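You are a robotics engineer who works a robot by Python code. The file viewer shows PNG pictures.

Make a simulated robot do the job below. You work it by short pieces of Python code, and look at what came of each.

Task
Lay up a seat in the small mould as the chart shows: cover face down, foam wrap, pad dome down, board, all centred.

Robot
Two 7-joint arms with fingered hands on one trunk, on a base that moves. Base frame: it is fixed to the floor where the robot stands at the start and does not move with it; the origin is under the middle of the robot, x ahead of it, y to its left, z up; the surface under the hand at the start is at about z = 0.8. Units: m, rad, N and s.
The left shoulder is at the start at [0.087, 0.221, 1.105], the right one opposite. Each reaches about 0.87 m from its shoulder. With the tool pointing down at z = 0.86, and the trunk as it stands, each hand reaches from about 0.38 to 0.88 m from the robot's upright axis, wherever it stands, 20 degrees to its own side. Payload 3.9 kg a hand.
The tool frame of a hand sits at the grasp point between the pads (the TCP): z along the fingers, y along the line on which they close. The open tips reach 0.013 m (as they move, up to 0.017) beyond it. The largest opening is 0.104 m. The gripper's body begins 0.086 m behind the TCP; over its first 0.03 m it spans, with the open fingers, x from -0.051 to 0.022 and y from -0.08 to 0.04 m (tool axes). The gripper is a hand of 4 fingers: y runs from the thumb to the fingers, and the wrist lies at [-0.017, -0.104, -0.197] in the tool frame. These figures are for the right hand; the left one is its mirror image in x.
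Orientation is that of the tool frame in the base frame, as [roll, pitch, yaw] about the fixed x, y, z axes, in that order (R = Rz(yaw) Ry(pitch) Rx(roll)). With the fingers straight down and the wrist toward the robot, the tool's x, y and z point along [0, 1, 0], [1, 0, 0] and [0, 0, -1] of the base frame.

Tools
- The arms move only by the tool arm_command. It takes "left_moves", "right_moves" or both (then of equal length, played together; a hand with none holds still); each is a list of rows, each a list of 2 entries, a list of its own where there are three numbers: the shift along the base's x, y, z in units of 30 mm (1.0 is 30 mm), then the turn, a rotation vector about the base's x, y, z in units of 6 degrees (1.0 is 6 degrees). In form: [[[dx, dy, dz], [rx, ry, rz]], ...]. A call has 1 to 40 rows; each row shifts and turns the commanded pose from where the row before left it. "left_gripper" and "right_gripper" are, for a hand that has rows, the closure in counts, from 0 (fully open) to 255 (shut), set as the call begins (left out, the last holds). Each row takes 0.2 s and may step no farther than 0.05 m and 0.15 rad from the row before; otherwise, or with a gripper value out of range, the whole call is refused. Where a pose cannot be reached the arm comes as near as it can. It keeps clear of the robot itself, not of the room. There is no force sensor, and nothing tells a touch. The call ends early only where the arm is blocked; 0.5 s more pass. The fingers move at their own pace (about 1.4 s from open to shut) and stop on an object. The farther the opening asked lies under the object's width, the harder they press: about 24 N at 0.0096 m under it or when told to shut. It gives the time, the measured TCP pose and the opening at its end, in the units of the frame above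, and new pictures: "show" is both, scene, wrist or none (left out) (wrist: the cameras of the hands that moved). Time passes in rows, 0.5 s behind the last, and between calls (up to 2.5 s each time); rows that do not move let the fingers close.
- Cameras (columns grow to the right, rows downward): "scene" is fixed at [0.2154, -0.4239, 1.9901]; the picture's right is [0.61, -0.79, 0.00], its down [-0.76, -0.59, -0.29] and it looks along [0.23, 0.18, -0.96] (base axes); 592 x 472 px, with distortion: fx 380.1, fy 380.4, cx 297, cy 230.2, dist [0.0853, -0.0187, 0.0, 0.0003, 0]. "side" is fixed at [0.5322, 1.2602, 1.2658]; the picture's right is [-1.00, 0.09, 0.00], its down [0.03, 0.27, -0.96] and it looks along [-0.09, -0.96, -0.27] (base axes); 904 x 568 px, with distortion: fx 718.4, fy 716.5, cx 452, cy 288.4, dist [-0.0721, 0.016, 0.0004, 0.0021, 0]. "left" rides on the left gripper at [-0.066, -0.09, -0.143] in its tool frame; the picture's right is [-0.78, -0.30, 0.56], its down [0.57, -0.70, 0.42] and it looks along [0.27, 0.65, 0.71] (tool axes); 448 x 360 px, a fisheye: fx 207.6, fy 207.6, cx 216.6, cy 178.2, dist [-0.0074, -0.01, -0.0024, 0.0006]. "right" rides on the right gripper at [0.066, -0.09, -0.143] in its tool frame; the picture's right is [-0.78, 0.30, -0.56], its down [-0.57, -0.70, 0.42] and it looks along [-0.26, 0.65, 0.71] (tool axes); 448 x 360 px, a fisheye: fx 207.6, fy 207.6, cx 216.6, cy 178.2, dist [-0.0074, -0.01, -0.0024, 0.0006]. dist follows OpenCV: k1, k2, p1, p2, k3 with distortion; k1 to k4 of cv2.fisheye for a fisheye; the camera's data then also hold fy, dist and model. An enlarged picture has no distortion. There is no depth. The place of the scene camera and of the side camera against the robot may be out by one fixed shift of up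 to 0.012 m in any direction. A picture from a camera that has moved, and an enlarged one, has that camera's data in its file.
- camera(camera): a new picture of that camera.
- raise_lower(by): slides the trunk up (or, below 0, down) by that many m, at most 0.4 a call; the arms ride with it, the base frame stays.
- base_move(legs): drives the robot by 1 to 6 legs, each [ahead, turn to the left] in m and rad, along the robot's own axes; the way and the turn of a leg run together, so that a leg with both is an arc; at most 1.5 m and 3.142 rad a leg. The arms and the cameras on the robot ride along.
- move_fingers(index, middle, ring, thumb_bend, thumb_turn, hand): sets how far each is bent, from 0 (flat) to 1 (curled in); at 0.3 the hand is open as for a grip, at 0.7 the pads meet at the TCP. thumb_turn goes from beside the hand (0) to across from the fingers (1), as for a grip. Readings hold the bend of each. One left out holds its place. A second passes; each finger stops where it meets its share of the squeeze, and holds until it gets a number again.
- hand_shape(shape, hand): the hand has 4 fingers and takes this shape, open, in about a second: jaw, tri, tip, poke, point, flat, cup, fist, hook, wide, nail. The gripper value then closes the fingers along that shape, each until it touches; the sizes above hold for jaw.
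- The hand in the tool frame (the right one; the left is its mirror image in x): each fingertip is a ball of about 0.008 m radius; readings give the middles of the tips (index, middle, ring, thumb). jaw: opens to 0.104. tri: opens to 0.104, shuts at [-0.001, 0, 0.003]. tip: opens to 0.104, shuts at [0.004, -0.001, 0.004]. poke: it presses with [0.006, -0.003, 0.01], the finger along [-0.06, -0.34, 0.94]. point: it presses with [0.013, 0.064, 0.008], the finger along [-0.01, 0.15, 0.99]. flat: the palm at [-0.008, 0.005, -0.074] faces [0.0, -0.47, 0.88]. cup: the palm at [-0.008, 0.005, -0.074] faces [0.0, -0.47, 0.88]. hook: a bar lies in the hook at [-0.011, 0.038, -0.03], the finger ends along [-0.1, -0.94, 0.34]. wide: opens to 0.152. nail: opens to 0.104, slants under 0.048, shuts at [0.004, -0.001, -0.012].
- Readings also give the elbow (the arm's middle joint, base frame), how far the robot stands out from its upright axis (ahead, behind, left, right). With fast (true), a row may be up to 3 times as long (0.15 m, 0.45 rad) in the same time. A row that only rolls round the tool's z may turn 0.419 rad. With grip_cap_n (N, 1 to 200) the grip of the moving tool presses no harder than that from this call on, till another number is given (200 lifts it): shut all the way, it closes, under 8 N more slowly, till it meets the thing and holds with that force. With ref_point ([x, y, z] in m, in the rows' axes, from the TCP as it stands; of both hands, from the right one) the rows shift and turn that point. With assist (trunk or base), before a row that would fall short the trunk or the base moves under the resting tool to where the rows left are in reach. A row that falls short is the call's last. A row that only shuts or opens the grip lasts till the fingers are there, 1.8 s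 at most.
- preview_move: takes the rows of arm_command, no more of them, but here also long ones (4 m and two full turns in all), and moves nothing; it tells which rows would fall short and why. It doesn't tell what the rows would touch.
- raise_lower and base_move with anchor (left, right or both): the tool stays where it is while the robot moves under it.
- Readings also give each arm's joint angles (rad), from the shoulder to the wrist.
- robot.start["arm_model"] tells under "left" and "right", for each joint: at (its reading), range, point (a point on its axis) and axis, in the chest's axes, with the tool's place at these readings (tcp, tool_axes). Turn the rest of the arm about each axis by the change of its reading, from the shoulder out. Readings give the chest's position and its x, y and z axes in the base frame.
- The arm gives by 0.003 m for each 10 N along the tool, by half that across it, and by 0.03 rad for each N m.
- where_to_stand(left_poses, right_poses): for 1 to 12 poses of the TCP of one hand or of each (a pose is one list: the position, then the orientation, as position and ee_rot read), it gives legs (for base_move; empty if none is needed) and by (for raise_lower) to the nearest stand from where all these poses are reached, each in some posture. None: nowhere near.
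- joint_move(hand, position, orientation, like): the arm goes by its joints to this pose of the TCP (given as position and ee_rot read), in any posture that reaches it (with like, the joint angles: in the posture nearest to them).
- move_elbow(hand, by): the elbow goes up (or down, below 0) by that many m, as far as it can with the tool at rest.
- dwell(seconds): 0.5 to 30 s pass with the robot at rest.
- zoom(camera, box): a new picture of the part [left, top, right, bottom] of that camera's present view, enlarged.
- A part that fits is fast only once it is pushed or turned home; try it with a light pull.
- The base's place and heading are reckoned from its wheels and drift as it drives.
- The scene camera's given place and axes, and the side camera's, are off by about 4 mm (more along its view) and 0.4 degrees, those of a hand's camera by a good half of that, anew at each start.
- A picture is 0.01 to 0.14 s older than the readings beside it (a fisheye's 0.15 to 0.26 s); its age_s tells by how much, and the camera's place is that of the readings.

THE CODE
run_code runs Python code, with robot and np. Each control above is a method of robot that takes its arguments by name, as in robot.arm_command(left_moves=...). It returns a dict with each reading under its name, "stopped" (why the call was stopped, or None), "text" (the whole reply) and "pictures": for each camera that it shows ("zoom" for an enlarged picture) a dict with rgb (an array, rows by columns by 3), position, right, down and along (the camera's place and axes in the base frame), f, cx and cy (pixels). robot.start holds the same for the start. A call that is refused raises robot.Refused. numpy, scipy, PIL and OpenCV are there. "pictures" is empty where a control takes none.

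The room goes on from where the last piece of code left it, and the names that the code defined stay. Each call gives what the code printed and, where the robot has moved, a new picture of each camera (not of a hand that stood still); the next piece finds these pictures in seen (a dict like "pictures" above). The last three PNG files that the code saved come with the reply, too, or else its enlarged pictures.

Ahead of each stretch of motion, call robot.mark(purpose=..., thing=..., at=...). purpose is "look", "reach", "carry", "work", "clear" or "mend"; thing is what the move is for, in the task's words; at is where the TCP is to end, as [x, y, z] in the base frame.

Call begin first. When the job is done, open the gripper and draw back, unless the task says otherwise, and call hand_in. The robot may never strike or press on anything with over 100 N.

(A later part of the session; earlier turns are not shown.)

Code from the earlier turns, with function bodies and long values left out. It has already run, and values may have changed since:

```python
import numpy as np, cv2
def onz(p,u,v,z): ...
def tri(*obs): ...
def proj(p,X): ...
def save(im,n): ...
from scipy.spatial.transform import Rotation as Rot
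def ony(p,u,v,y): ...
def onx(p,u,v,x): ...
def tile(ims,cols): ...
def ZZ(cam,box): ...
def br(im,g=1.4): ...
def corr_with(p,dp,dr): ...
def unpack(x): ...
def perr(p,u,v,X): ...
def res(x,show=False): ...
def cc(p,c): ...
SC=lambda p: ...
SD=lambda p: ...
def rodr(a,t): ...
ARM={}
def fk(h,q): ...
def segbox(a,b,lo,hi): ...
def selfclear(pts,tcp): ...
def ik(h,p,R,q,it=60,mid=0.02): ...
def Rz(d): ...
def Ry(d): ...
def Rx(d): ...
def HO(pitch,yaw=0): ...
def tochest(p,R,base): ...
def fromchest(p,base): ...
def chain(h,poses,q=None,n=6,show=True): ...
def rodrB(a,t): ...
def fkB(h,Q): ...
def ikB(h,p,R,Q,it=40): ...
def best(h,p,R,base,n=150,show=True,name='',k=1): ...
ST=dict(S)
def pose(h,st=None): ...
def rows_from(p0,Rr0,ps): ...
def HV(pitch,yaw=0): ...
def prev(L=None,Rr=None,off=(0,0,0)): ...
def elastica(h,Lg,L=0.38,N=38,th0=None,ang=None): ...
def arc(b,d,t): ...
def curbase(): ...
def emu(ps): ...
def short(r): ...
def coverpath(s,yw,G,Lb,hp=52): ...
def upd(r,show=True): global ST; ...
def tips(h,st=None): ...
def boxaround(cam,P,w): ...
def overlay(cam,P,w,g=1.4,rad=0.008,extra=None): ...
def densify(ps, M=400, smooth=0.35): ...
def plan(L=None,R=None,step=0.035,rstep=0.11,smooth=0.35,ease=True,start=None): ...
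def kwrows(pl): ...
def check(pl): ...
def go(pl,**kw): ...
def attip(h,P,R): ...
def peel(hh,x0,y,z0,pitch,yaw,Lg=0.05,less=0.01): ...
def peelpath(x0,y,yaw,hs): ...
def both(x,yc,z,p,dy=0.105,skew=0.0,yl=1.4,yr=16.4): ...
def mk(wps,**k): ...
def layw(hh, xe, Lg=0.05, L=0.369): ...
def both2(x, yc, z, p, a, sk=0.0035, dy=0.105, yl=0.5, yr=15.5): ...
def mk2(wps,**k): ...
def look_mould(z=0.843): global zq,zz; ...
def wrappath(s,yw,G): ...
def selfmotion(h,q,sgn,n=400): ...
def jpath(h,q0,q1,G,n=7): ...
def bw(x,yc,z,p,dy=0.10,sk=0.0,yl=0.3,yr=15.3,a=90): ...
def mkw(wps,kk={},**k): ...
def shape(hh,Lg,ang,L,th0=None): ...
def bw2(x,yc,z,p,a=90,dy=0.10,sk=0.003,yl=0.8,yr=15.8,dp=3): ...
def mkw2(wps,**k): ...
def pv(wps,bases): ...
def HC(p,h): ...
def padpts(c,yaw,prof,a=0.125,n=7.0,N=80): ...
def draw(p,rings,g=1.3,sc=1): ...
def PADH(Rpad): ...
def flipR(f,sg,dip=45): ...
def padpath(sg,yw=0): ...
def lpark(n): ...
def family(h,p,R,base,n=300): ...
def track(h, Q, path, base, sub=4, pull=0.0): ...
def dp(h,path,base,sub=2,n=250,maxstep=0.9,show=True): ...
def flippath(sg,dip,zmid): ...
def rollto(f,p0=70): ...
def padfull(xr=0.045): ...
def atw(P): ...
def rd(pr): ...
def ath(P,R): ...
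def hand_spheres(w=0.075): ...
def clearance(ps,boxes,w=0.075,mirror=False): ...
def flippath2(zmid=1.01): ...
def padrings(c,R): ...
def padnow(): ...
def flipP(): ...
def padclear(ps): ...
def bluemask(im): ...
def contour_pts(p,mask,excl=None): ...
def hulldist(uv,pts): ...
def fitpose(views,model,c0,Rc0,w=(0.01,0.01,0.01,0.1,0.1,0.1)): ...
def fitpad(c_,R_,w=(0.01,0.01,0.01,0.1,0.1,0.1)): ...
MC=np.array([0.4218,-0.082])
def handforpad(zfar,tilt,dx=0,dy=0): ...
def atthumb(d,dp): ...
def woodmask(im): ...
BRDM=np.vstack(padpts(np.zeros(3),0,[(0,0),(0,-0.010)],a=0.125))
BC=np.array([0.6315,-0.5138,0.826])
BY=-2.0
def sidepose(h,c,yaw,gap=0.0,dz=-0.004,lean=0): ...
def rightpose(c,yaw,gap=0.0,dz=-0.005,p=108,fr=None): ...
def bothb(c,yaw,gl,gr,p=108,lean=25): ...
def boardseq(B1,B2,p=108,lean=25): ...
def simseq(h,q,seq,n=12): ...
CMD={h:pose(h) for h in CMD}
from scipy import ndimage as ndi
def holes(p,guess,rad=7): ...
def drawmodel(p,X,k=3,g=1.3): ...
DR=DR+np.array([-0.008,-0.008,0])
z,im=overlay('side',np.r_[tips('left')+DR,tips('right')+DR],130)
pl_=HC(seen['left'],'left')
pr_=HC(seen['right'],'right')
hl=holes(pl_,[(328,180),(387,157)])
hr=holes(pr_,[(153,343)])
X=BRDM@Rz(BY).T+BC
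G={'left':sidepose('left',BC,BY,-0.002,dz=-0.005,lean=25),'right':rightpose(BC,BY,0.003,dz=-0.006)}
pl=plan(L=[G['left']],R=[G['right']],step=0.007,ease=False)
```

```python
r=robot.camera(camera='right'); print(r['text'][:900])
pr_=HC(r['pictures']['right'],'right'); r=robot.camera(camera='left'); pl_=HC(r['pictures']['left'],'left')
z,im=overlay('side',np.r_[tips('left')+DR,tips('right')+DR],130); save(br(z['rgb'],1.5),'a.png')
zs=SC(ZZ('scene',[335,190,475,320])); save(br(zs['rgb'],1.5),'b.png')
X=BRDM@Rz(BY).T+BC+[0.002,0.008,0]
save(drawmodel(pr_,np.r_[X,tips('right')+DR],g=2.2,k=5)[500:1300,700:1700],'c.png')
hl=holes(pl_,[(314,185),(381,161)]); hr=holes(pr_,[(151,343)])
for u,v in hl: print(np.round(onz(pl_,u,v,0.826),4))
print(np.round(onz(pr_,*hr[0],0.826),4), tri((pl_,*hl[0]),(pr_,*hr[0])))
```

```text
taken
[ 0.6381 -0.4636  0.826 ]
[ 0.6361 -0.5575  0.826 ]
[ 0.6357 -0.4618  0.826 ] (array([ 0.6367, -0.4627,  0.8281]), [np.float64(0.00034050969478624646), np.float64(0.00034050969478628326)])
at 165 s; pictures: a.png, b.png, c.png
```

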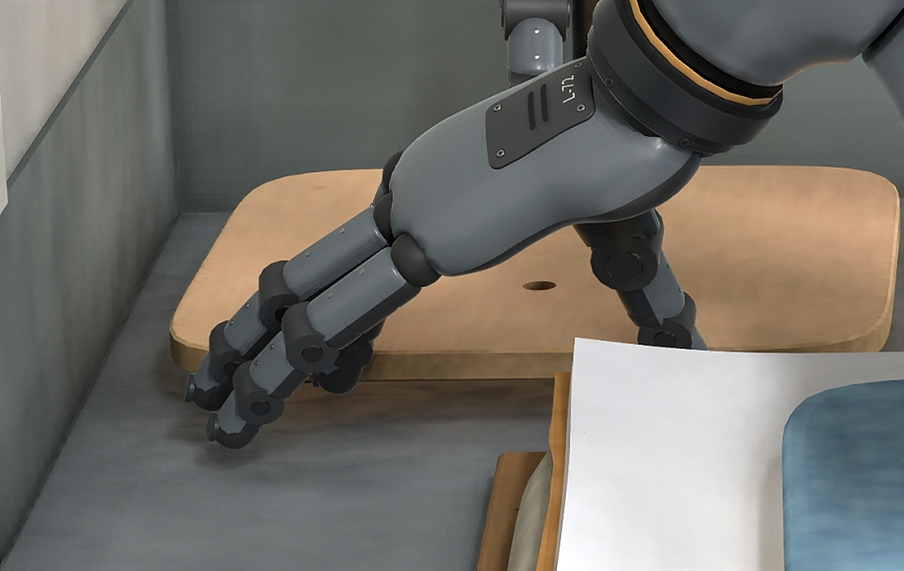

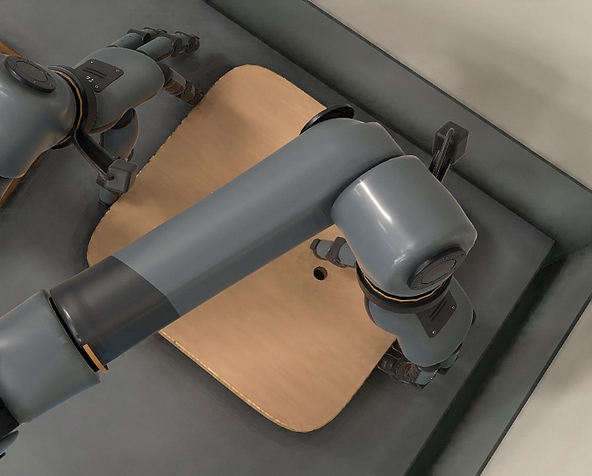

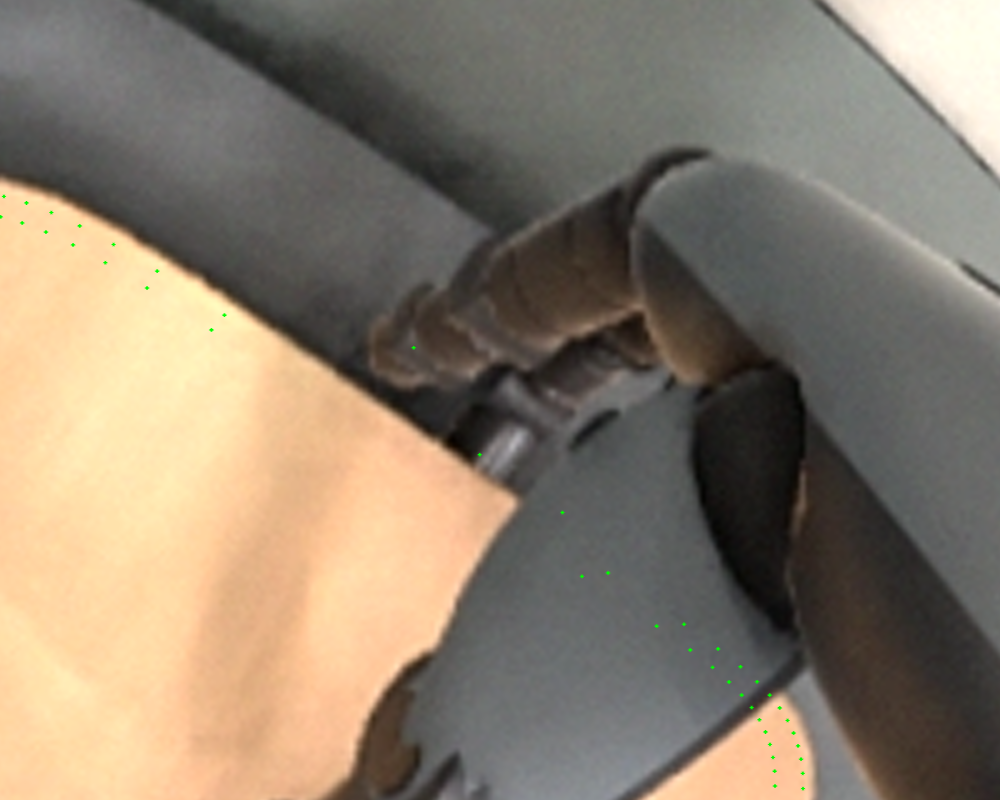

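```python
robot.mark(purpose='reach',thing='board',at=[float(v) for v in G['right'][0]])
upd(robot.move_fingers(hand='right',index=0.48))
for h in CMD: print(h,np.round(tips(h)+DR,4), np.round((pose(h)[0]-CMD[h][0])*1000,1), ST[h+'_fingertips'])
```

```text
t 166.3 stopped None base [0.0548, -0.0526, -0.244] chest [0.0534, -0.0556, 1.0993]
  left [0.6433, -0.3634, 0.8185] [-3.108, 0.426, 1.665] w 0.1051 bend [0.3, 0.05, 0.05, 0.32, 1.0] q [ 1.09  0.22 -1.18  1.34  0.41 -1.22  1.87] elb [0.439, 0.0603, 0.9801]
  right [0.6419, -0.5894, 0.8409] [-2.838, -0.054, -0.049] w 0.0951 bend [0.37, 0.44, 0.46, 0.36, 0.98] q [ 1.    0.19  0.38  0.86 -0.38 -1.68  1.19] elb [0.3325, -0.3737, 0.9762]
left [[ 0.6988 -0.3793  0.8189]
 [ 0.7365 -0.3496  0.8228]
 [ 0.7267 -0.3227  0.8166]
 [ 0.5783 -0.3744  0.8175]] [ 2.5  4.5 -1.6] [[-0.0116, 0.0592, 0.0028], [0.0105, 0.099, -0.0128], [0.0383, 0.0916, -0.0184], [0.0038, -0.0604, 0.0014]]
right [[ 0.6472 -0.6446  0.8221]
 [ 0.6259 -0.6355  0.824 ]
 [ 0.6029 -0.6352  0.8273]
 [ 0.6387 -0.5403  0.8586]] [-2.1 -3.9 -0.3] [[0.011, 0.0494, 0.0049], [-0.0106, 0.0408, 0.0044], [-0.0333, 0.0402, -0.0002], [-0.0006, -0.0607, 0.0004]]
at 166 s; pictures: scene, right, side
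```

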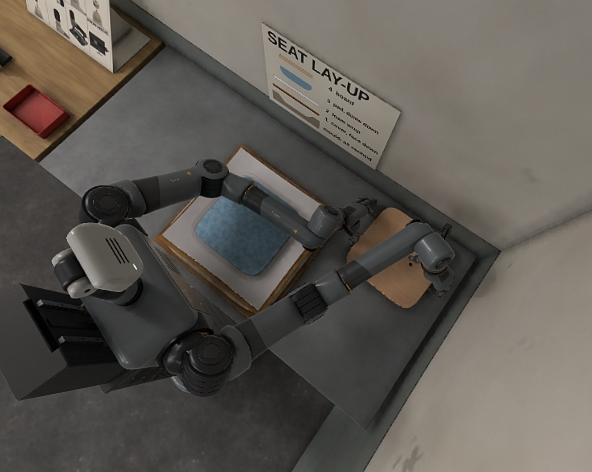

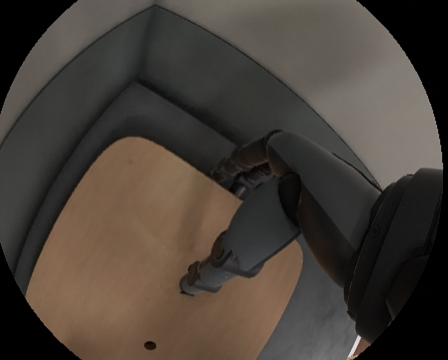

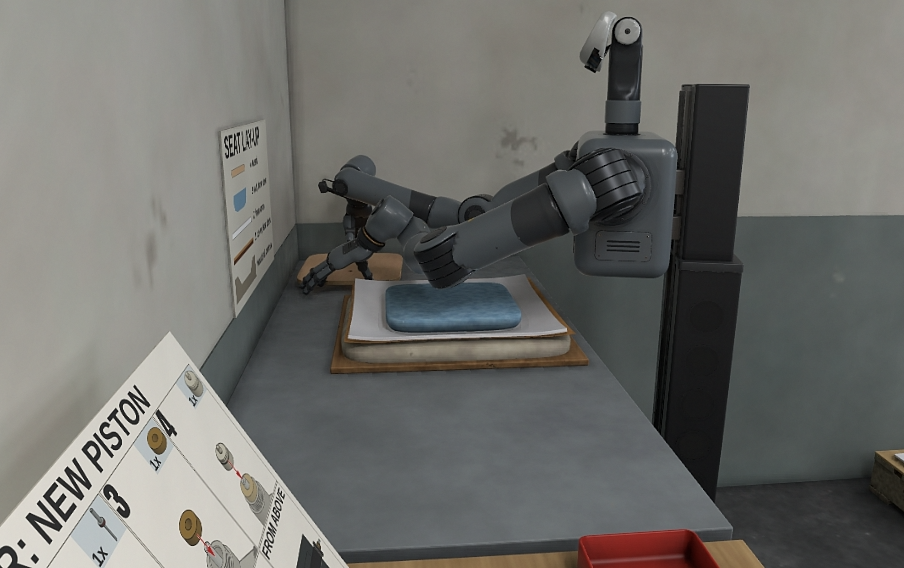

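```python
def edgepts(p,c,R,rad=6,excl=None):
    # points on the wood outline near the model's silhouette
    im=p['rgb']; f=cv2.GaussianBlur(im,(0,0),0.7).astype(float); m=(f[...,0]-f[...,2])/(f.sum(2)+1)
    uv=proj(p,BRDM@R.T+c); H=cv2.convexHull(uv.astype(np.float32))[:,0]; V=np.r_[H,H[:1]]
    s=np.r_[0,np.cumsum(np.linalg.norm(np.diff(V,axis=0),axis=1))]; ss=np.arange(0,s[-1],s[-1]/160)
    Pp=np.c_[np.interp(ss,s,V[:,0]),np.interp(ss,s,V[:,1])]; T=np.roll(Pp,-1,0)-np.roll(Pp,1,0); N=np.c_[T[:,1],-T[:,0]]; N/=np.linalg.norm(N,axis=1)[:,None]
    if ((Pp.mean(0)-Pp)*N).sum(1).mean()>0: N=-N
    ts=np.arange(-rad,rad+.01,.25); out=[]; red=f[...,0]-f[...,2]
    for a,n in zip(Pp,N):
        q=a+ts[:,None]*n
        if q.min()<1 or q[:,0].max()>im.shape[1]-2 or q[:,1].max()>im.shape[0]-2: continue
        v=ndi.map_coordinates(m,[q[:,1],q[:,0]],order=1); w=ndi.map_coordinates(red,[q[:,1],q[:,0]],order=1)
        if v[:4].mean()>0.11 and v[-4:].mean()<0.055:
            th=(0.5*(v[:4].mean()+v[-4:].mean())); k=np.where(v>th)[0].max(); out.append(q[k])
    return np.array(out)
def fitboard(views,c,R,rads,its=2,show=None):
    for it in range(its):
        vs=[(p,edgepts(p,c,R,rad=(rd_ if it==0 else max(4,rd_*0.6)))) for p,rd_ in zip(views,rads)]
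        print([len(v[1]) for v in vs]); vs=[v for v in vs if len(v[1])]
        c,R=fitpose(vs,BRDM,c,R,w=(0.05,)*3+(0.5,)*3)
    ims=[]
    for p,pts in vs:
        im=br(p['rgb'],1.5).copy()
        for u,v in pts: cv2.circle(im,(int(u*16),int(v*16)),14,(0,255,0),-1,cv2.LINE_AA,4)
        for u,v in proj(p,BRDM@R.T+c): cv2.circle(im,(int(u*16),int(v*16)),12,(255,0,0),-1,cv2.LINE_AA,4)
        ims.append(im)
    if show: save(tile(ims,2),show)
    print('centre',np.round(c,4),'rpy',np.round(np.degrees(Rot.from_matrix(R).as_euler('xyz')),2))
    return c,R
def views_at(c,ws=170,wc=150):
    return [SD(ZZ('side',boxaround('side',np.array([c]),ws))),SC(ZZ('scene',boxaround('scene',np.array([c]),wc))),HC(robot.camera(camera='left')['pictures']['left'],'left'),HC(robot.camera(camera='right')['pictures']['right'],'right')]
V=views_at(BC)
cb,Rb=fitboard(V,BC+[0.004,0.007,0.003],Rx(-1.2)@Rz(-1.5),[12,10,6,6],show='a.png')
for h in CMD: print(h,np.round((tips(h)+DR-cb)@Rb*1000,1))
```

```text
[75, 94, 123, 85]
fit rms mm 1.38 mean 0.26 shift [-2.4  0.9  1.9] turn [-0.1  -0.45 -1.08]
[70, 87, 124, 82]
fit rms mm 1.07 mean 0.27 shift [-0.3  0.1 -0.4] turn [-0.28 -0.15 -0.1 ]
centre [ 0.6328 -0.5058  0.8305] rpy [-1.56 -0.65 -2.68]
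left [[ 59.8 129.7  -8.7]
 [ 96.1 161.   -4.4]
 [ 85.  187.6  -9.8]
 [-60.8 129.   -8.8]]
right [[  20.7 -137.7  -12.4]
 [  -1.  -129.7  -10.1]
 [ -23.9 -130.5   -6.5]
 [   7.8  -35.    27.1]]
at 166 s; pictures: a.png
```

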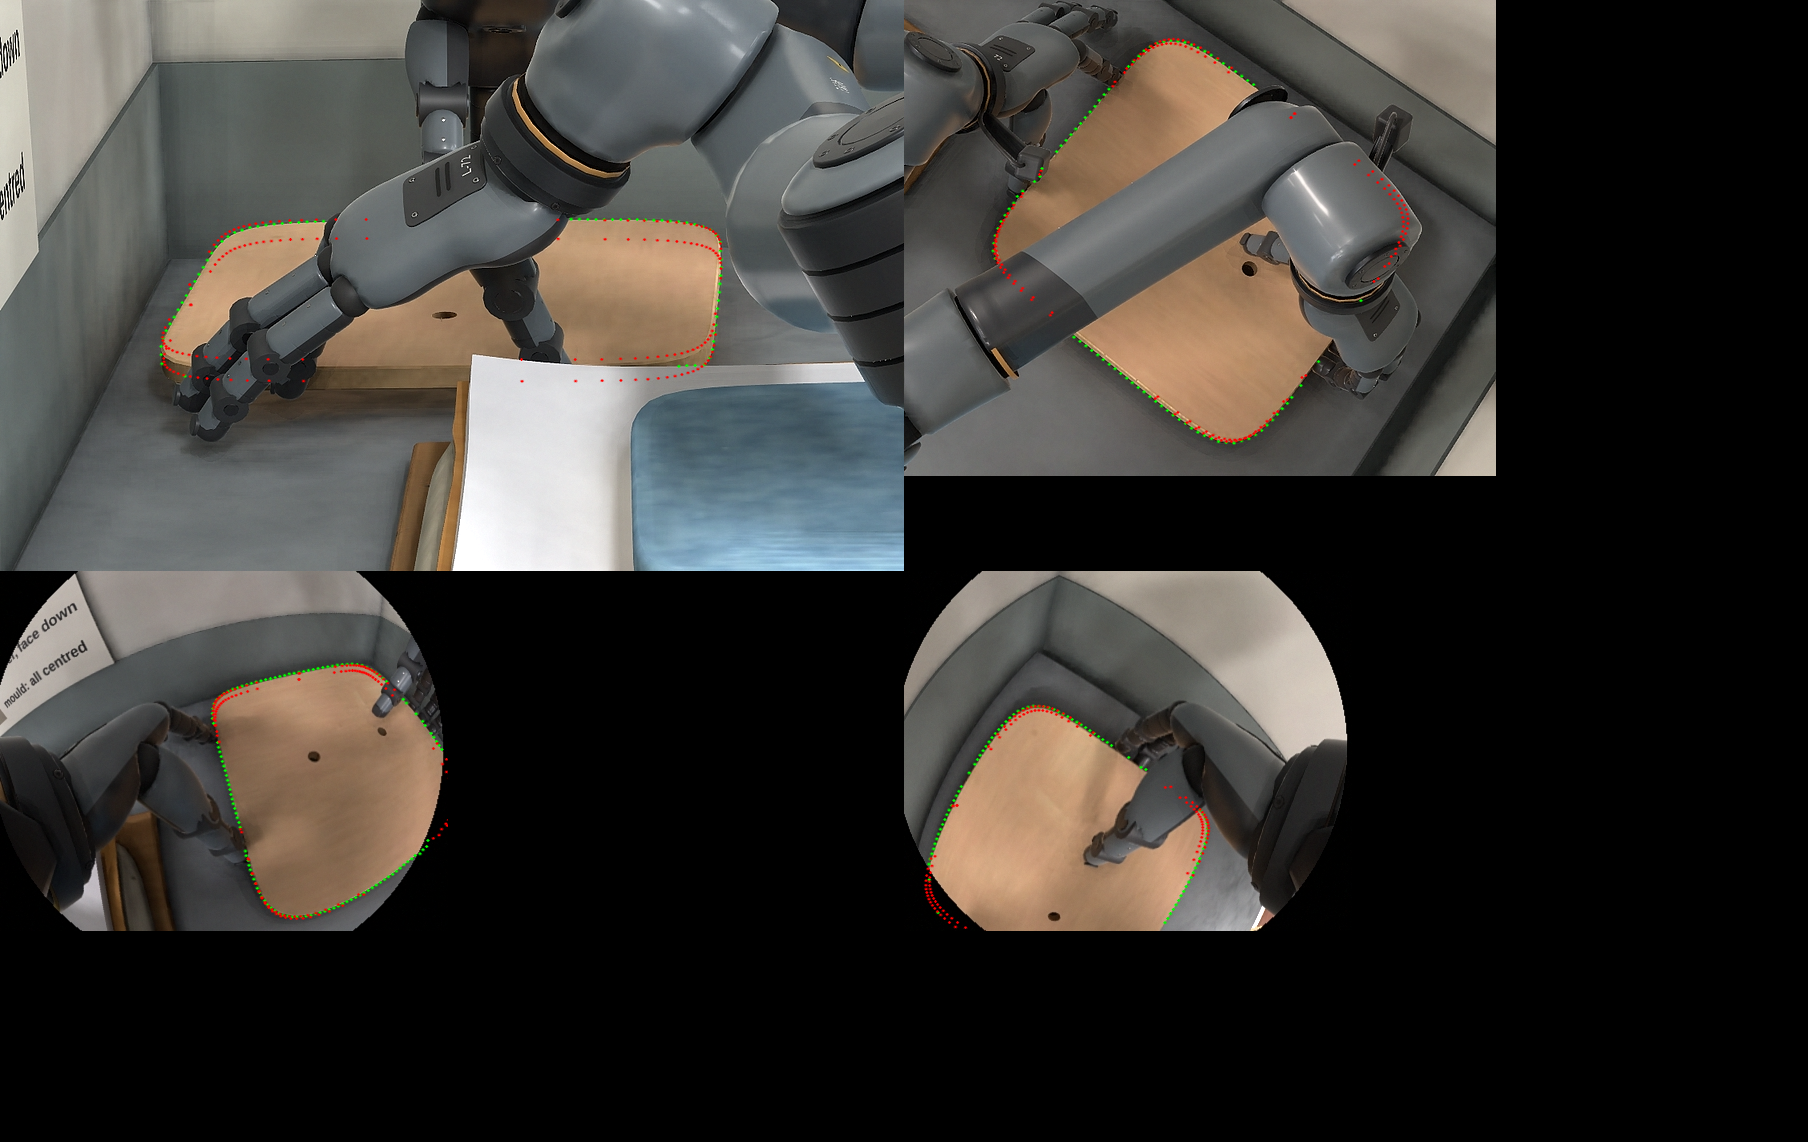

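```python
REL={h:(Rb.T@(CMD[h][0]+DR-cb),Rb.T@CMD[h][1]) for h in CMD}
def rig(c,R): return {h:(np.array(c)+R@REL[h][0],R@REL[h][1]) for h in REL}
def rigplan(c0,R0_,ways,step=0.012,rstep=0.03):
    P,Q=densify([(np.array(c0),R0_)]+[(np.array(c),R) for c,R in ways],smooth=0.35)
    c=np.maximum(np.linalg.norm(np.diff(P,axis=0),axis=1)/step,(Q[1:]*Q[:-1].inv()).magnitude()/rstep)
    s=np.r_[0,np.cumsum(c+1e-9)]; T=s[-1]; n=max(2,int(np.ceil(T*1.35)))
    u=np.linspace(0,1,n+1)[1:]; ss=T*(0.45*u+0.55*(3*u**2-2*u**3))
    idx=np.clip(np.searchsorted(s,ss),0,len(s)-1); idx[-1]=len(s)-1
    W=[rig(P[i],Q[int(i)].as_matrix()) for i in idx]
    return {h:[(w[h][0]-DR,w[h][1]) for w in W] for h in REL}
c1=np.array([cb[0]-0.01,cb[1]+0.01,0.900]); R1=Rz(-2.0)
pl=rigplan(cb,Rb,[(cb+[0,0,0.02],Rb),(c1,R1)],step=0.012)
if check(pl):
    robot.mark(purpose='carry',thing='board',at=[float(v) for v in rig(c1,R1)['right'][0]])
    r=go(pl)
    V=views_at(c1); cb1,Rb1=fitboard(V,c1,R1,[14,12,7,7],show='a.png')
    for h in CMD: print(h,np.round((tips(h)+DR-cb1)@Rb1*1000,1))
```

```text
9 rows: every row is in reach
t 168.6 stopped None base [0.0548, -0.0526, -0.244] chest [0.0537, -0.0557, 1.0991]
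  left [0.6342, -0.3523, 0.8886] [-3.104, 0.4, 1.682] w 0.1052 bend [0.29, 0.05, 0.05, 0.32, 1.0] q [ 1.16  0.27 -1.09  1.49  0.49 -1.41  1.83] elb [0.4538, 0.0671, 1.0034]
  right [0.6345, -0.5816, 0.9067] [-2.814, -0.043, -0.049] w 0.0849 bend [0.46, 0.46, 0.45, 0.36, 0.98] q [ 1.07  0.2   0.39  0.94 -0.39 -1.84  1.13] elb [0.3408, -0.3731, 0.9957]
  left err mm [ 5.   5.3 -4.5] deg [ 0.4 -0.   0.9]
  right err mm [-0.7 -5.9 -1.5] deg [-0.8  0.2 -0.4]
[66, 96, 110, 90]
fit rms mm 1.47 mean 0.33 shift [ 1.3  0.8 -1.8] turn [-1.22 -1.03 -0.35]
[98, 92, 120, 90]
fit rms mm 1.01 mean 0.36 shift [ 0.4  0.1 -0.6] turn [-0.24  0.17 -0.14]
centre [ 0.6246 -0.4949  0.8977] rpy [-1.43 -0.91 -2.47]
left [[ 60.1 130.3  -7.1]
 [ 95.5 162.1  -2.3]
 [ 84.  188.7  -6.9]
 [-60.8 129.8  -6. ]]
right [[  19.7 -130.9  -10.6]
 [  -0.7 -131.2  -11.1]
 [ -23.5 -133.2   -8.1]
 [   8.9  -38.5   27. ]]
at 169 s; pictures: scene, right, left, side, a.png
```

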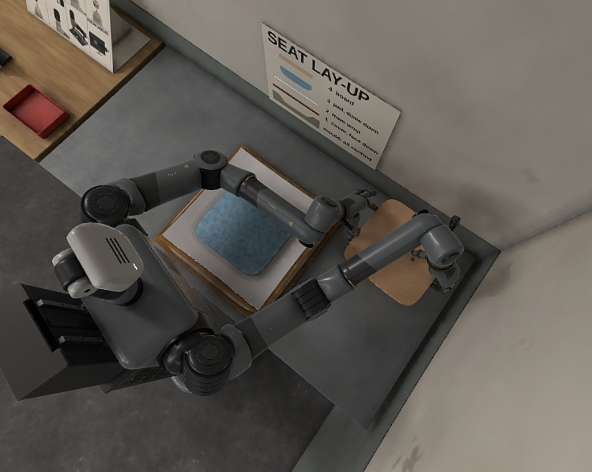

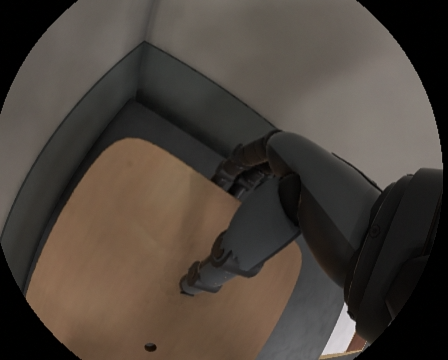

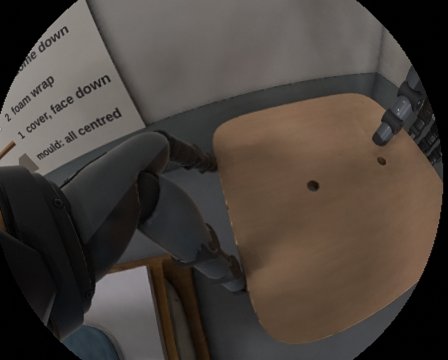

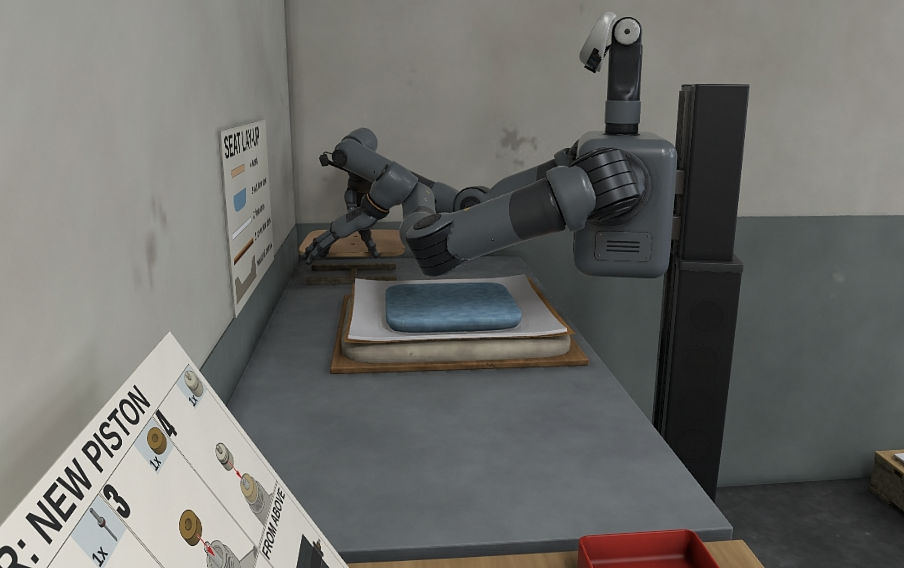

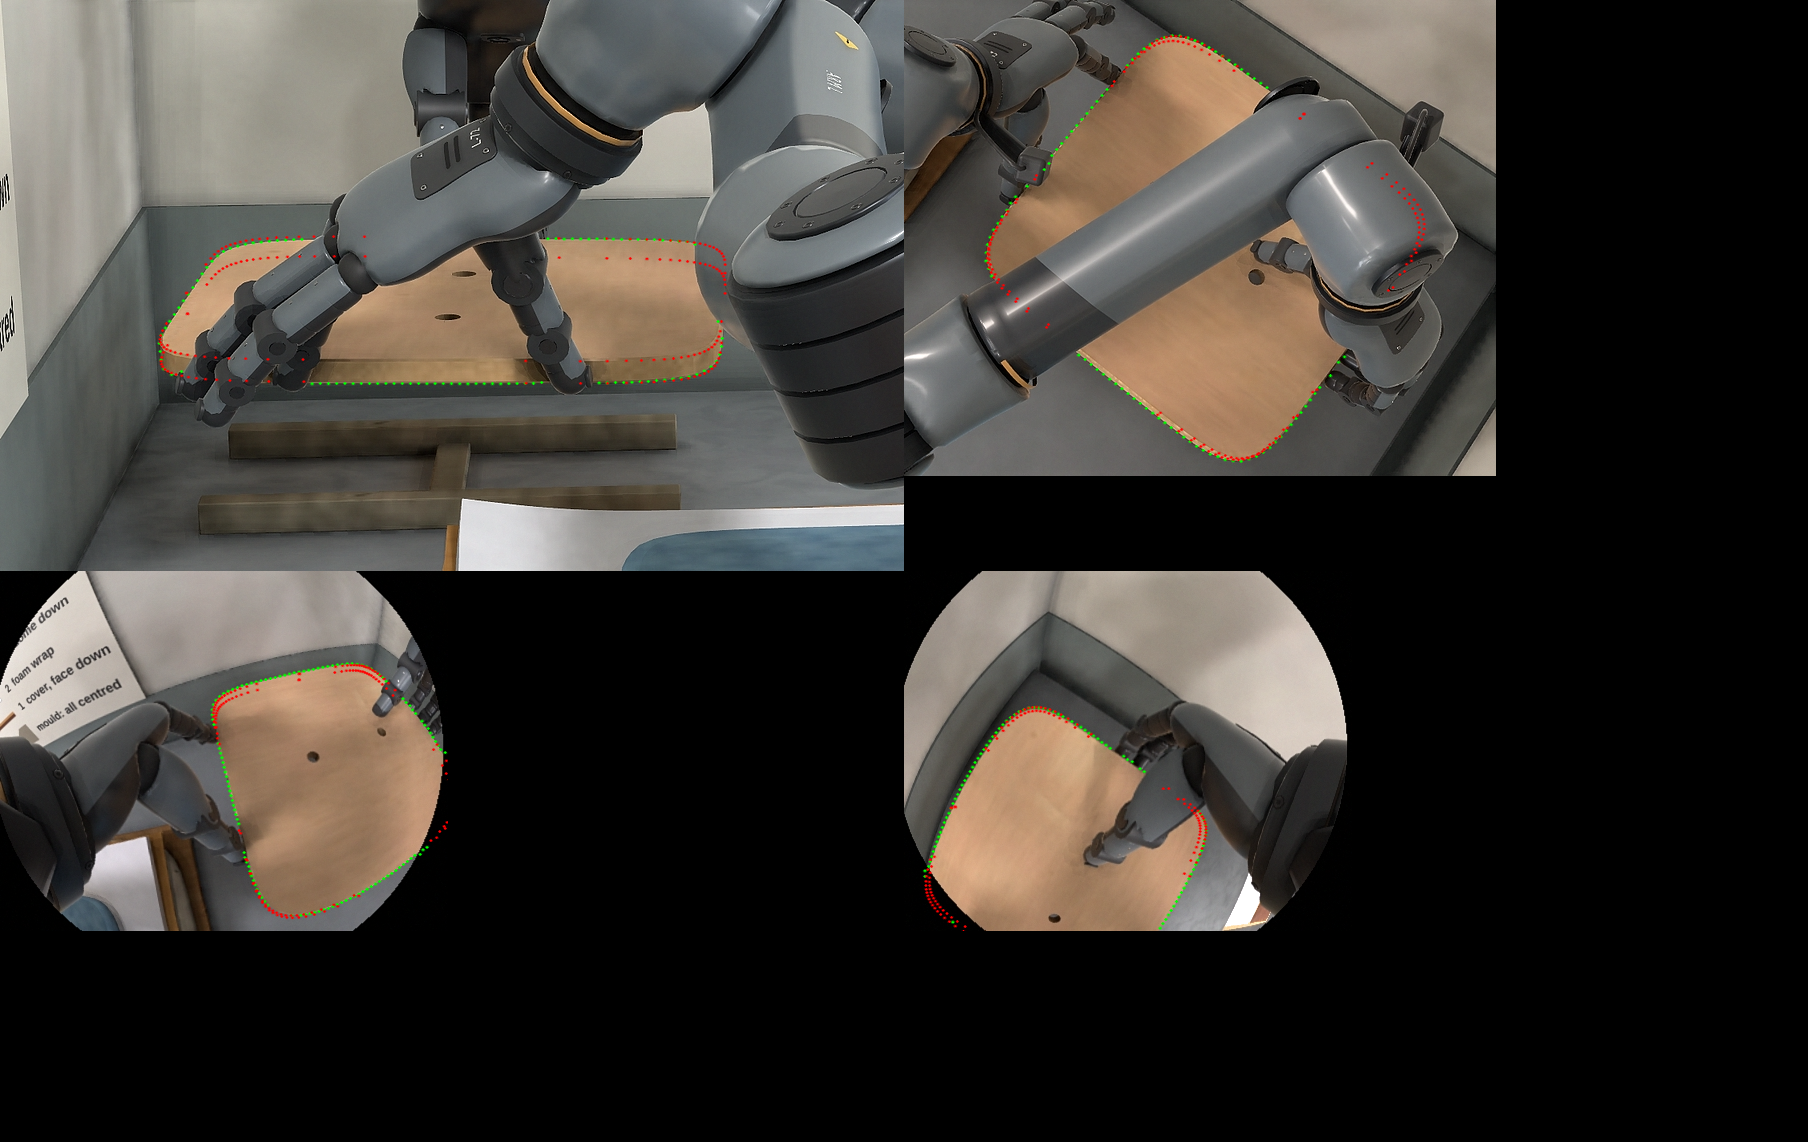

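```python
REL={h:(Rb1.T@(CMD[h][0]+DR-cb1),Rb1.T@CMD[h][1]) for h in CMD}
Bc=curbase(); print(Bc)
def margin_sim(h,q,seq,n=10):
    q=np.array(q,float)[None]; t,Rc,_,_=fk(h,q[0]); cur=(t,Rc); lo,hi=ARM[h]['lim'].T; out=[]
    for p,R,b in seq:
        pc,Rcc=tochest(p-DR,R,b); rv=Rot.from_matrix(Rcc@cur[1].T).as_rotvec()
        for s in np.linspace(0,1,n+1)[1:]:
            q,err,pts=ikB(h,cur[0]+s*(pc-cur[0]),Rot.from_rotvec(s*rv).as_matrix()@cur[1],q,it=8)
        cur=(pc,Rcc); out.append((q[0].copy(),err[0],np.minimum(q[0]-lo,hi-q[0]).min(),fromchest(pts[0,3],b)))
    return out
for d,t in[(-0.24,0),(-0.28,0),(-0.32,0),(-0.24,8),(-0.28,8),(-0.32,8),(-0.24,15),(-0.28,15),(-0.32,15),(-0.28,25),(-0.32,25),(-0.28,35)]:
    B=arc(Bc,d,t); s=''
    for h in('left','right'):
        seq=[rig([MC[0],MC[1],z],np.eye(3))[h]+(B,) for z in(0.90,0.869)]
        o=margin_sim(h,ST[h+'_joint angles'],seq)
        s+='  %s err %.3f m %.2f/%.2f q %s elb %s'%(h[0],max(x[1] for x in o),o[0][2],o[1][2],np.round(o[0][0],1),np.round(o[1][3],2))
    print(d,t,s)
```

```text
(0.0537, -0.0557, np.float64(-14.140465502898637), 0.0018000000000000238)
-0.24 0   l err 0.000 m 0.27/0.29 q [ 0.5  1.2 -0.6  2.2  0.8 -1.2  1.6] elb [0.12 0.42 1.02]  r err 0.005 m 0.00/0.00 q [ 1.1 -0.4  0.2  1.  -0.6 -2.   1.6] elb [ 0.09 -0.14  0.97]
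-0.28 0   l err 0.000 m 0.42/0.44 q [ 0.6  1.2 -0.7  2.1  0.8 -1.2  1.5] elb [0.1  0.41 1.01]  r err 0.000 m 0.09/0.09 q [ 1.3 -0.3  0.2  0.7 -0.4 -1.9  1.7] elb [ 0.08 -0.14  1.01]
-0.32 0   l err 0.000 m 0.58/0.60 q [ 0.7  1.1 -0.7  1.9  0.8 -1.2  1.4] elb [0.09 0.39 1.01]  r err 0.008 m 0.01/0.24 q [ 1.7 -0.1  0.1  0.  -0.  -1.6  1.8] elb [ 0.06 -0.16  1.09]
-0.24 8   l err 0.000 m 0.38/0.40 q [ 0.7  1.1 -0.7  2.1  0.8 -1.2  1.5] elb [0.1 0.4 1. ]  r err 0.011 m 0.00/0.00 q [ 1.1 -0.4  0.4  1.1 -0.7 -2.   1.5] elb [ 0.1  -0.12  0.96]
-0.28 8   l err 0.000 m 0.54/0.56 q [ 0.8  1.  -0.8  2.   0.8 -1.2  1.4] elb [0.08 0.39 1.  ]  r err 0.000 m 0.01/0.06 q [ 1.2 -0.3  0.3  0.9 -0.5 -2.   1.6] elb [ 0.09 -0.14  0.98]
-0.32 8   l err 0.000 m 0.71/0.73 q [ 0.9  0.9 -0.8  1.8  0.8 -1.2  1.3] elb [0.06 0.37 1.  ]  r err 0.000 m 0.14/0.19 q [ 1.3 -0.2  0.3  0.6 -0.4 -1.9  1.7] elb [ 0.07 -0.15  1.03]
-0.24 15   l err 0.000 m 0.48/0.51 q [ 0.8  0.9 -0.8  2.   0.8 -1.2  1.4] elb [0.08 0.39 0.99]  r err 0.013 m 0.00/0.00 q [ 1.  -0.4  0.5  1.2 -0.9 -2.   1.5] elb [ 0.11 -0.11  0.95]
-0.28 15   l err 0.000 m 0.65/0.67 q [ 0.9  0.9 -0.9  1.9  0.8 -1.2  1.3] elb [0.06 0.37 1.  ]  r err 0.000 m 0.00/0.05 q [ 1.1 -0.3  0.5  1.1 -0.7 -2.   1.5] elb [ 0.09 -0.12  0.97]
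-0.32 15   l err 0.000 m 0.83/0.85 q [ 1.   0.8 -0.9  1.7  0.8 -1.2  1.3] elb [0.05 0.35 1.  ]  r err 0.000 m 0.05/0.10 q [ 1.2 -0.1  0.3  0.8 -0.5 -2.   1.7] elb [ 0.08 -0.15  1.  ]
-0.28 25   l err 0.000 m 0.82/0.84 q [ 1.   0.7 -0.9  1.7  0.8 -1.1  1.2] elb [0.04 0.34 1.  ]  r err 0.000 m 0.00/0.06 q [ 1.1 -0.3  0.6  1.3 -0.9 -2.   1.4] elb [ 0.1  -0.09  0.96]
-0.32 25   l err 0.000 m 0.91/0.96 q [ 1.1  0.6 -1.   1.5  0.9 -1.1  1.1] elb [0.02 0.32 1.01]  r err 0.000 m 0.00/0.05 q [ 1.1 -0.1  0.5  1.1 -0.7 -2.   1.6] elb [ 0.09 -0.13  0.97]
-0.28 35   l err 0.000 m 0.87/0.86 q [ 1.2  0.5 -1.   1.5  0.9 -1.1  1.1] elb [0.01 0.31 1.01]  r err 0.000 m 0.00/0.06 q [ 1.1 -0.3  0.8  1.4 -1.1 -2.   1.3] elb [ 0.11 -0.07  0.95]
at 169 s; pictures: none, as the robot has not moved
```

```python
for d,t in[(-0.30,4),(-0.31,8),(-0.29,2)]:
    B=arc(Bc,d,t)
    seqs={h:[rig([MC[0],MC[1],z],np.eye(3))[h]+(B,) for z in(0.90,0.869)] for h in REL}
    E={h:emu([(p-DR,R,b) for p,R,b in seqs[h]]) for h in REL}
    r=prev(E['left'],E['right']); cB=fromchest(tochest(cb1-DR,Rb1,Bc)[0],B)+DR
    print(d,t,np.round(B,3),'board rides to',np.round(cB,3),short(r))
    for h in REL:
        o=margin_sim(h,ST[h+'_joint angles'],seqs[h]); print('   ',h,[(np.round(x[0],2).tolist(),round(x[1],4),round(x[2],2)) for x in o])
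```

```text
-0.3 4 [ -0.24    0.007 -10.14    0.002] board rides to [ 0.36  -0.391  0.898] every row is in reach
    left [([0.76, 1.04, -0.75, 1.96, 0.8, -1.2, 1.43], np.float64(0.0), np.float64(0.56)), ([0.72, 1.02, -0.78, 1.93, 0.74, -1.15, 1.44], np.float64(0.0), np.float64(0.58))]
    right [([1.31, -0.23, 0.27, 0.68, -0.42, -1.89, 1.69], np.float64(0.0), np.float64(0.12)), ([1.26, -0.24, 0.26, 0.68, -0.43, -1.84, 1.7], np.float64(0.0), np.float64(0.16))]
-0.31 8 [-0.251 -0.001 -6.14   0.002] board rides to [ 0.374 -0.356  0.898] every row is in reach
    left [([0.85, 0.94, -0.81, 1.85, 0.81, -1.19, 1.37], np.float64(0.0), np.float64(0.66)), ([0.81, 0.92, -0.84, 1.83, 0.76, -1.13, 1.37], np.float64(0.0), np.float64(0.69))]
    right [([1.28, -0.19, 0.29, 0.72, -0.44, -1.91, 1.68], np.float64(0.0), np.float64(0.1)), ([1.23, -0.2, 0.29, 0.71, -0.45, -1.86, 1.7], np.float64(0.0), np.float64(0.15))]
-0.29 2 [ -0.229   0.01  -12.14    0.002] board rides to [ 0.357 -0.409  0.898] every row is in reach
    left [([0.7, 1.1, -0.71, 2.03, 0.79, -1.21, 1.47], np.float64(0.0), np.float64(0.49)), ([0.66, 1.08, -0.75, 2.0, 0.73, -1.15, 1.48], np.float64(0.0), np.float64(0.51))]
    right [([1.3, -0.27, 0.26, 0.71, -0.43, -1.9, 1.68], np.float64(0.0), np.float64(0.1)), ([1.25, -0.28, 0.25, 0.71, -0.44, -1.85, 1.69], np.float64(0.0), np.float64(0.12))]
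at 169 s; pictures: scene, side
```

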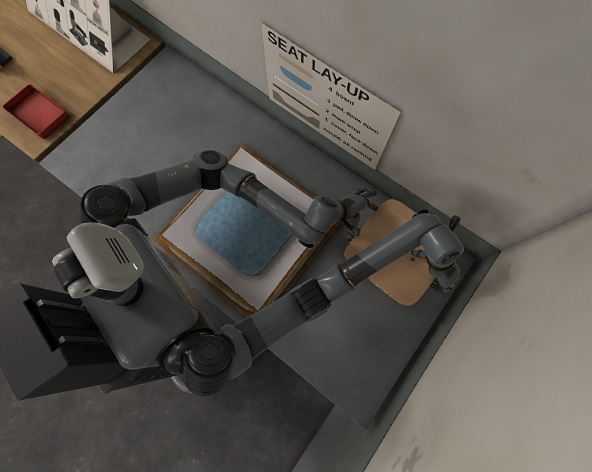

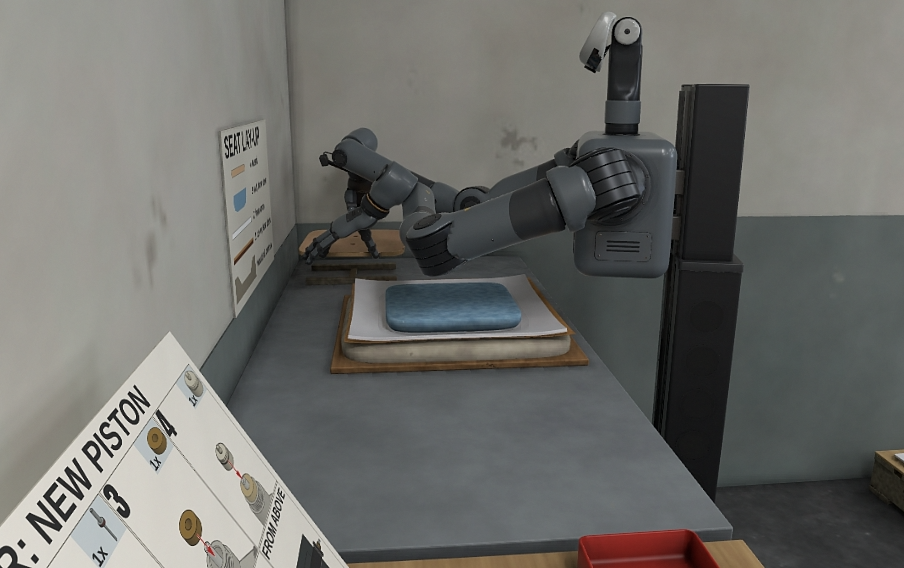

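```python
def cmdtips():
    r=robot.preview_move(left_moves=[[[0,0,0],[0,0,0]]],right_moves=[[[0,0,0],[0,0,0]]]); return r['text']
print(cmdtips())
for h in CMD: print(h,'cmd',np.round(CMD[h][0]+np.array(ST[h+'_fingertips'])@CMD[h][1].T,3).tolist(),'\n  meas',np.round(tips(h),3).tolist())
OFF={h:(pose(h)[1].T@(CMD[h][0]-pose(h)[0]),pose(h)[1].T@CMD[h][1]) for h in CMD}
pl0,Rl0=pose('left'); BINL=(Rl0.T@(cb1-DR-pl0),Rl0.T@Rb1)
B=arc(Bc,-0.305,6); at=fromchest(tochest(*pose('right'),Bc)[0],B)
robot.mark(purpose='carry',thing='board',at=[float(v) for v in at])
r=robot.base_move(legs=[[-0.305,float(np.radians(6))]]); upd(r)
for h in CMD:
    p,R=pose(h); CMD[h]=(p+R@OFF[h][0],R@OFF[h][1])
print(cmdtips())
for h in CMD: print(h,'cmd',np.round(CMD[h][0]+np.array(ST[h+'_fingertips'])@CMD[h][1].T,3).tolist(),'\n  meas',np.round(tips(h),3).tolist())
```

```text
every row is in reach
left fingertips at the last pose, as now bent (base frame): [[0.69, -0.365, 0.893], [0.727, -0.335, 0.896], [0.718, -0.308, 0.89], [0.57, -0.358, 0.891]]
right fingertips at the last pose, as now bent (base frame): [[0.645, -0.611, 0.891], [0.624, -0.611, 0.89], [0.602, -0.611, 0.893], [0.637, -0.518, 0.927]]
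left cmd [[0.69, -0.365, 0.893], [0.727, -0.335, 0.897], [0.717, -0.308, 0.892], [0.569, -0.358, 0.892]] 
  meas [[0.695, -0.359, 0.888], [0.732, -0.328, 0.893], [0.721, -0.301, 0.887], [0.574, -0.354, 0.887]]
right cmd [[0.644, -0.612, 0.892], [0.624, -0.611, 0.891], [0.601, -0.612, 0.893], [0.636, -0.518, 0.928]] 
  meas [[0.643, -0.618, 0.891], [0.623, -0.617, 0.89], [0.6, -0.618, 0.893], [0.636, -0.524, 0.926]]
t 171.2 stopped None base [-0.2422, 0.0019, -0.139] chest [-0.2407, 0.0021, 1.0999]
  left [0.3672, -0.231, 0.8899] [-3.102, 0.402, 1.787] w 0.1052 bend [0.29, 0.05, 0.05, 0.32, 1.0] q [ 1.16  0.27 -1.09  1.49  0.49 -1.41  1.83] elb [0.1451, 0.1642, 1.0007]
  right [0.3928, -0.4579, 0.9077] [-2.814, -0.041, 0.057] w 0.0843 bend [0.46, 0.46, 0.46, 0.36, 0.98] q [ 1.07  0.2   0.39  0.94 -0.39 -1.84  1.13] elb [0.0786, -0.2826, 0.9943]
every row is in reach
left fingertips at the last pose, as now bent (base frame): [[0.424, -0.237, 0.893], [0.458, -0.203, 0.896], [0.446, -0.178, 0.89], [0.304, -0.244, 0.891]]
right fingertips at the last pose, as now bent (base frame): [[0.405, -0.486, 0.892], [0.384, -0.489, 0.891], [0.362, -0.491, 0.894], [0.388, -0.396, 0.927]]
left cmd [[0.424, -0.238, 0.894], [0.458, -0.204, 0.898], [0.445, -0.178, 0.893], [0.303, -0.244, 0.893]] 
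  meas [[0.428, -0.231, 0.889], [0.461, -0.197, 0.894], [0.449, -0.171, 0.888], [0.308, -0.239, 0.889]]
right cmd [[0.406, -0.486, 0.893], [0.385, -0.487, 0.892], [0.362, -0.49, 0.894], [0.388, -0.395, 0.929]] 
  meas [[0.405, -0.492, 0.892], [0.385, -0.493, 0.891], [0.362, -0.496, 0.893], [0.388, -0.4, 0.927]]
at 171 s; pictures: scene, right, left, side
```

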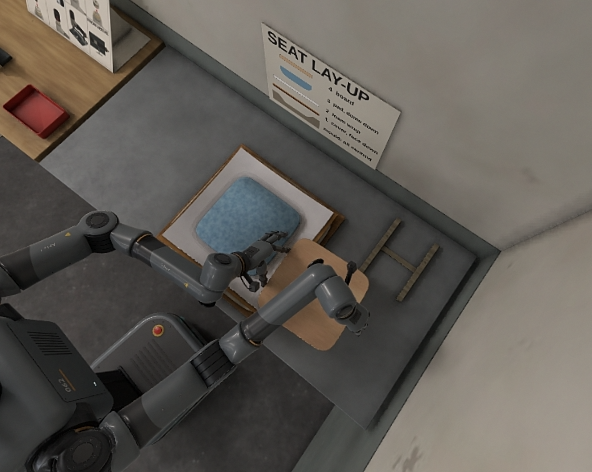

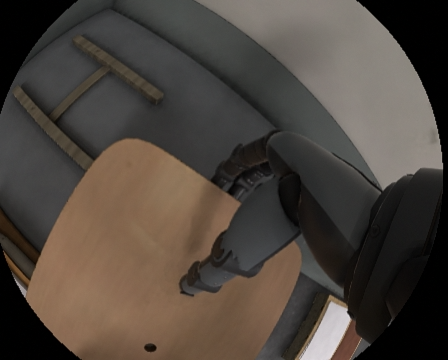

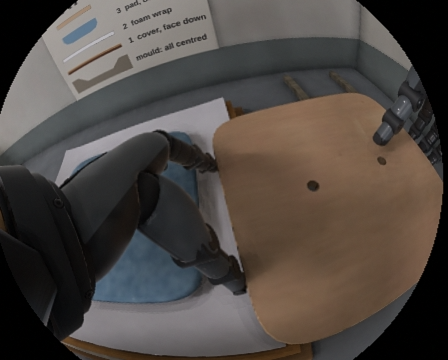

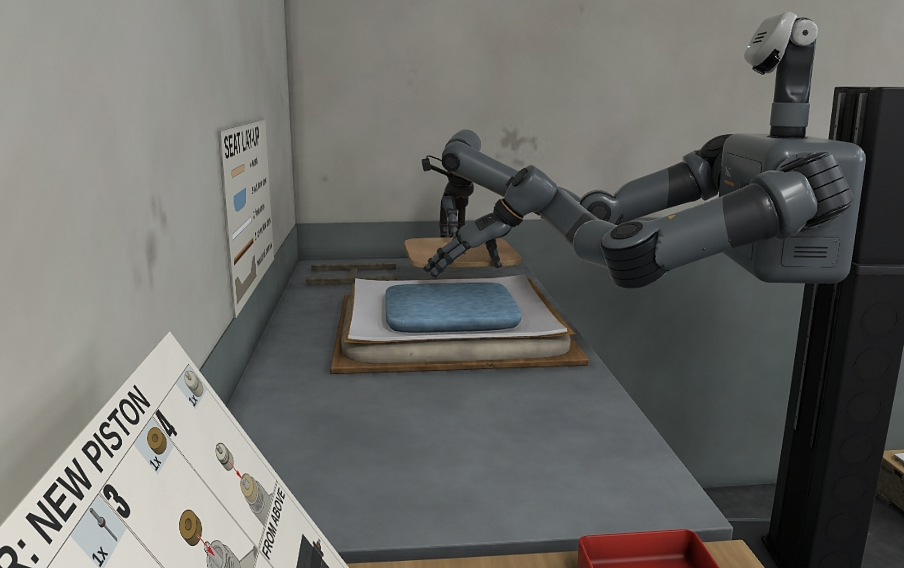

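```python
pl0,Rl0=pose('left'); cr=pl0+Rl0@BINL[0]; Rr_=Rl0@BINL[1]; print('pred (read)',np.round(cr,4),np.round(np.degrees(Rot.from_matrix(Rr_).as_euler('xyz')),2))
V=views_at(cr+DR,190,160)
cf,Rf=fitboard(V[:2],cr+DR,Rr_,[22,20],its=3,show='a.png')
print('drift by board',np.round(cf-cr,4))
z,im=overlay('scene',tips('left')+DR,70); z2,im2=overlay('side',tips('left')+DR,110); save(tile([im,im2],2),'c.png')
```

```text
pred (read) [ 0.376  -0.3644  0.8993] [-1.56 -0.83  3.5 ]
[111, 101]
fit rms mm 1.84 mean 0.19 shift [ 0.9  3.4 -1.9] turn [ 0.36  0.23 -0.19]
[113, 106]
fit rms mm 0.89 mean 0.29 shift [-0.  0.  0.] turn [-0.    0.01  0.05]
[113, 106]
fit rms mm 0.90 mean 0.30 shift [ 0. -0. -0.] turn [ 0. -0. -0.]
centre [ 0.3724 -0.3699  0.8974] rpy [-1.19 -0.61  3.35]
drift by board [-0.0036 -0.0056 -0.0019]
at 171 s; pictures: a.png, c.png
```

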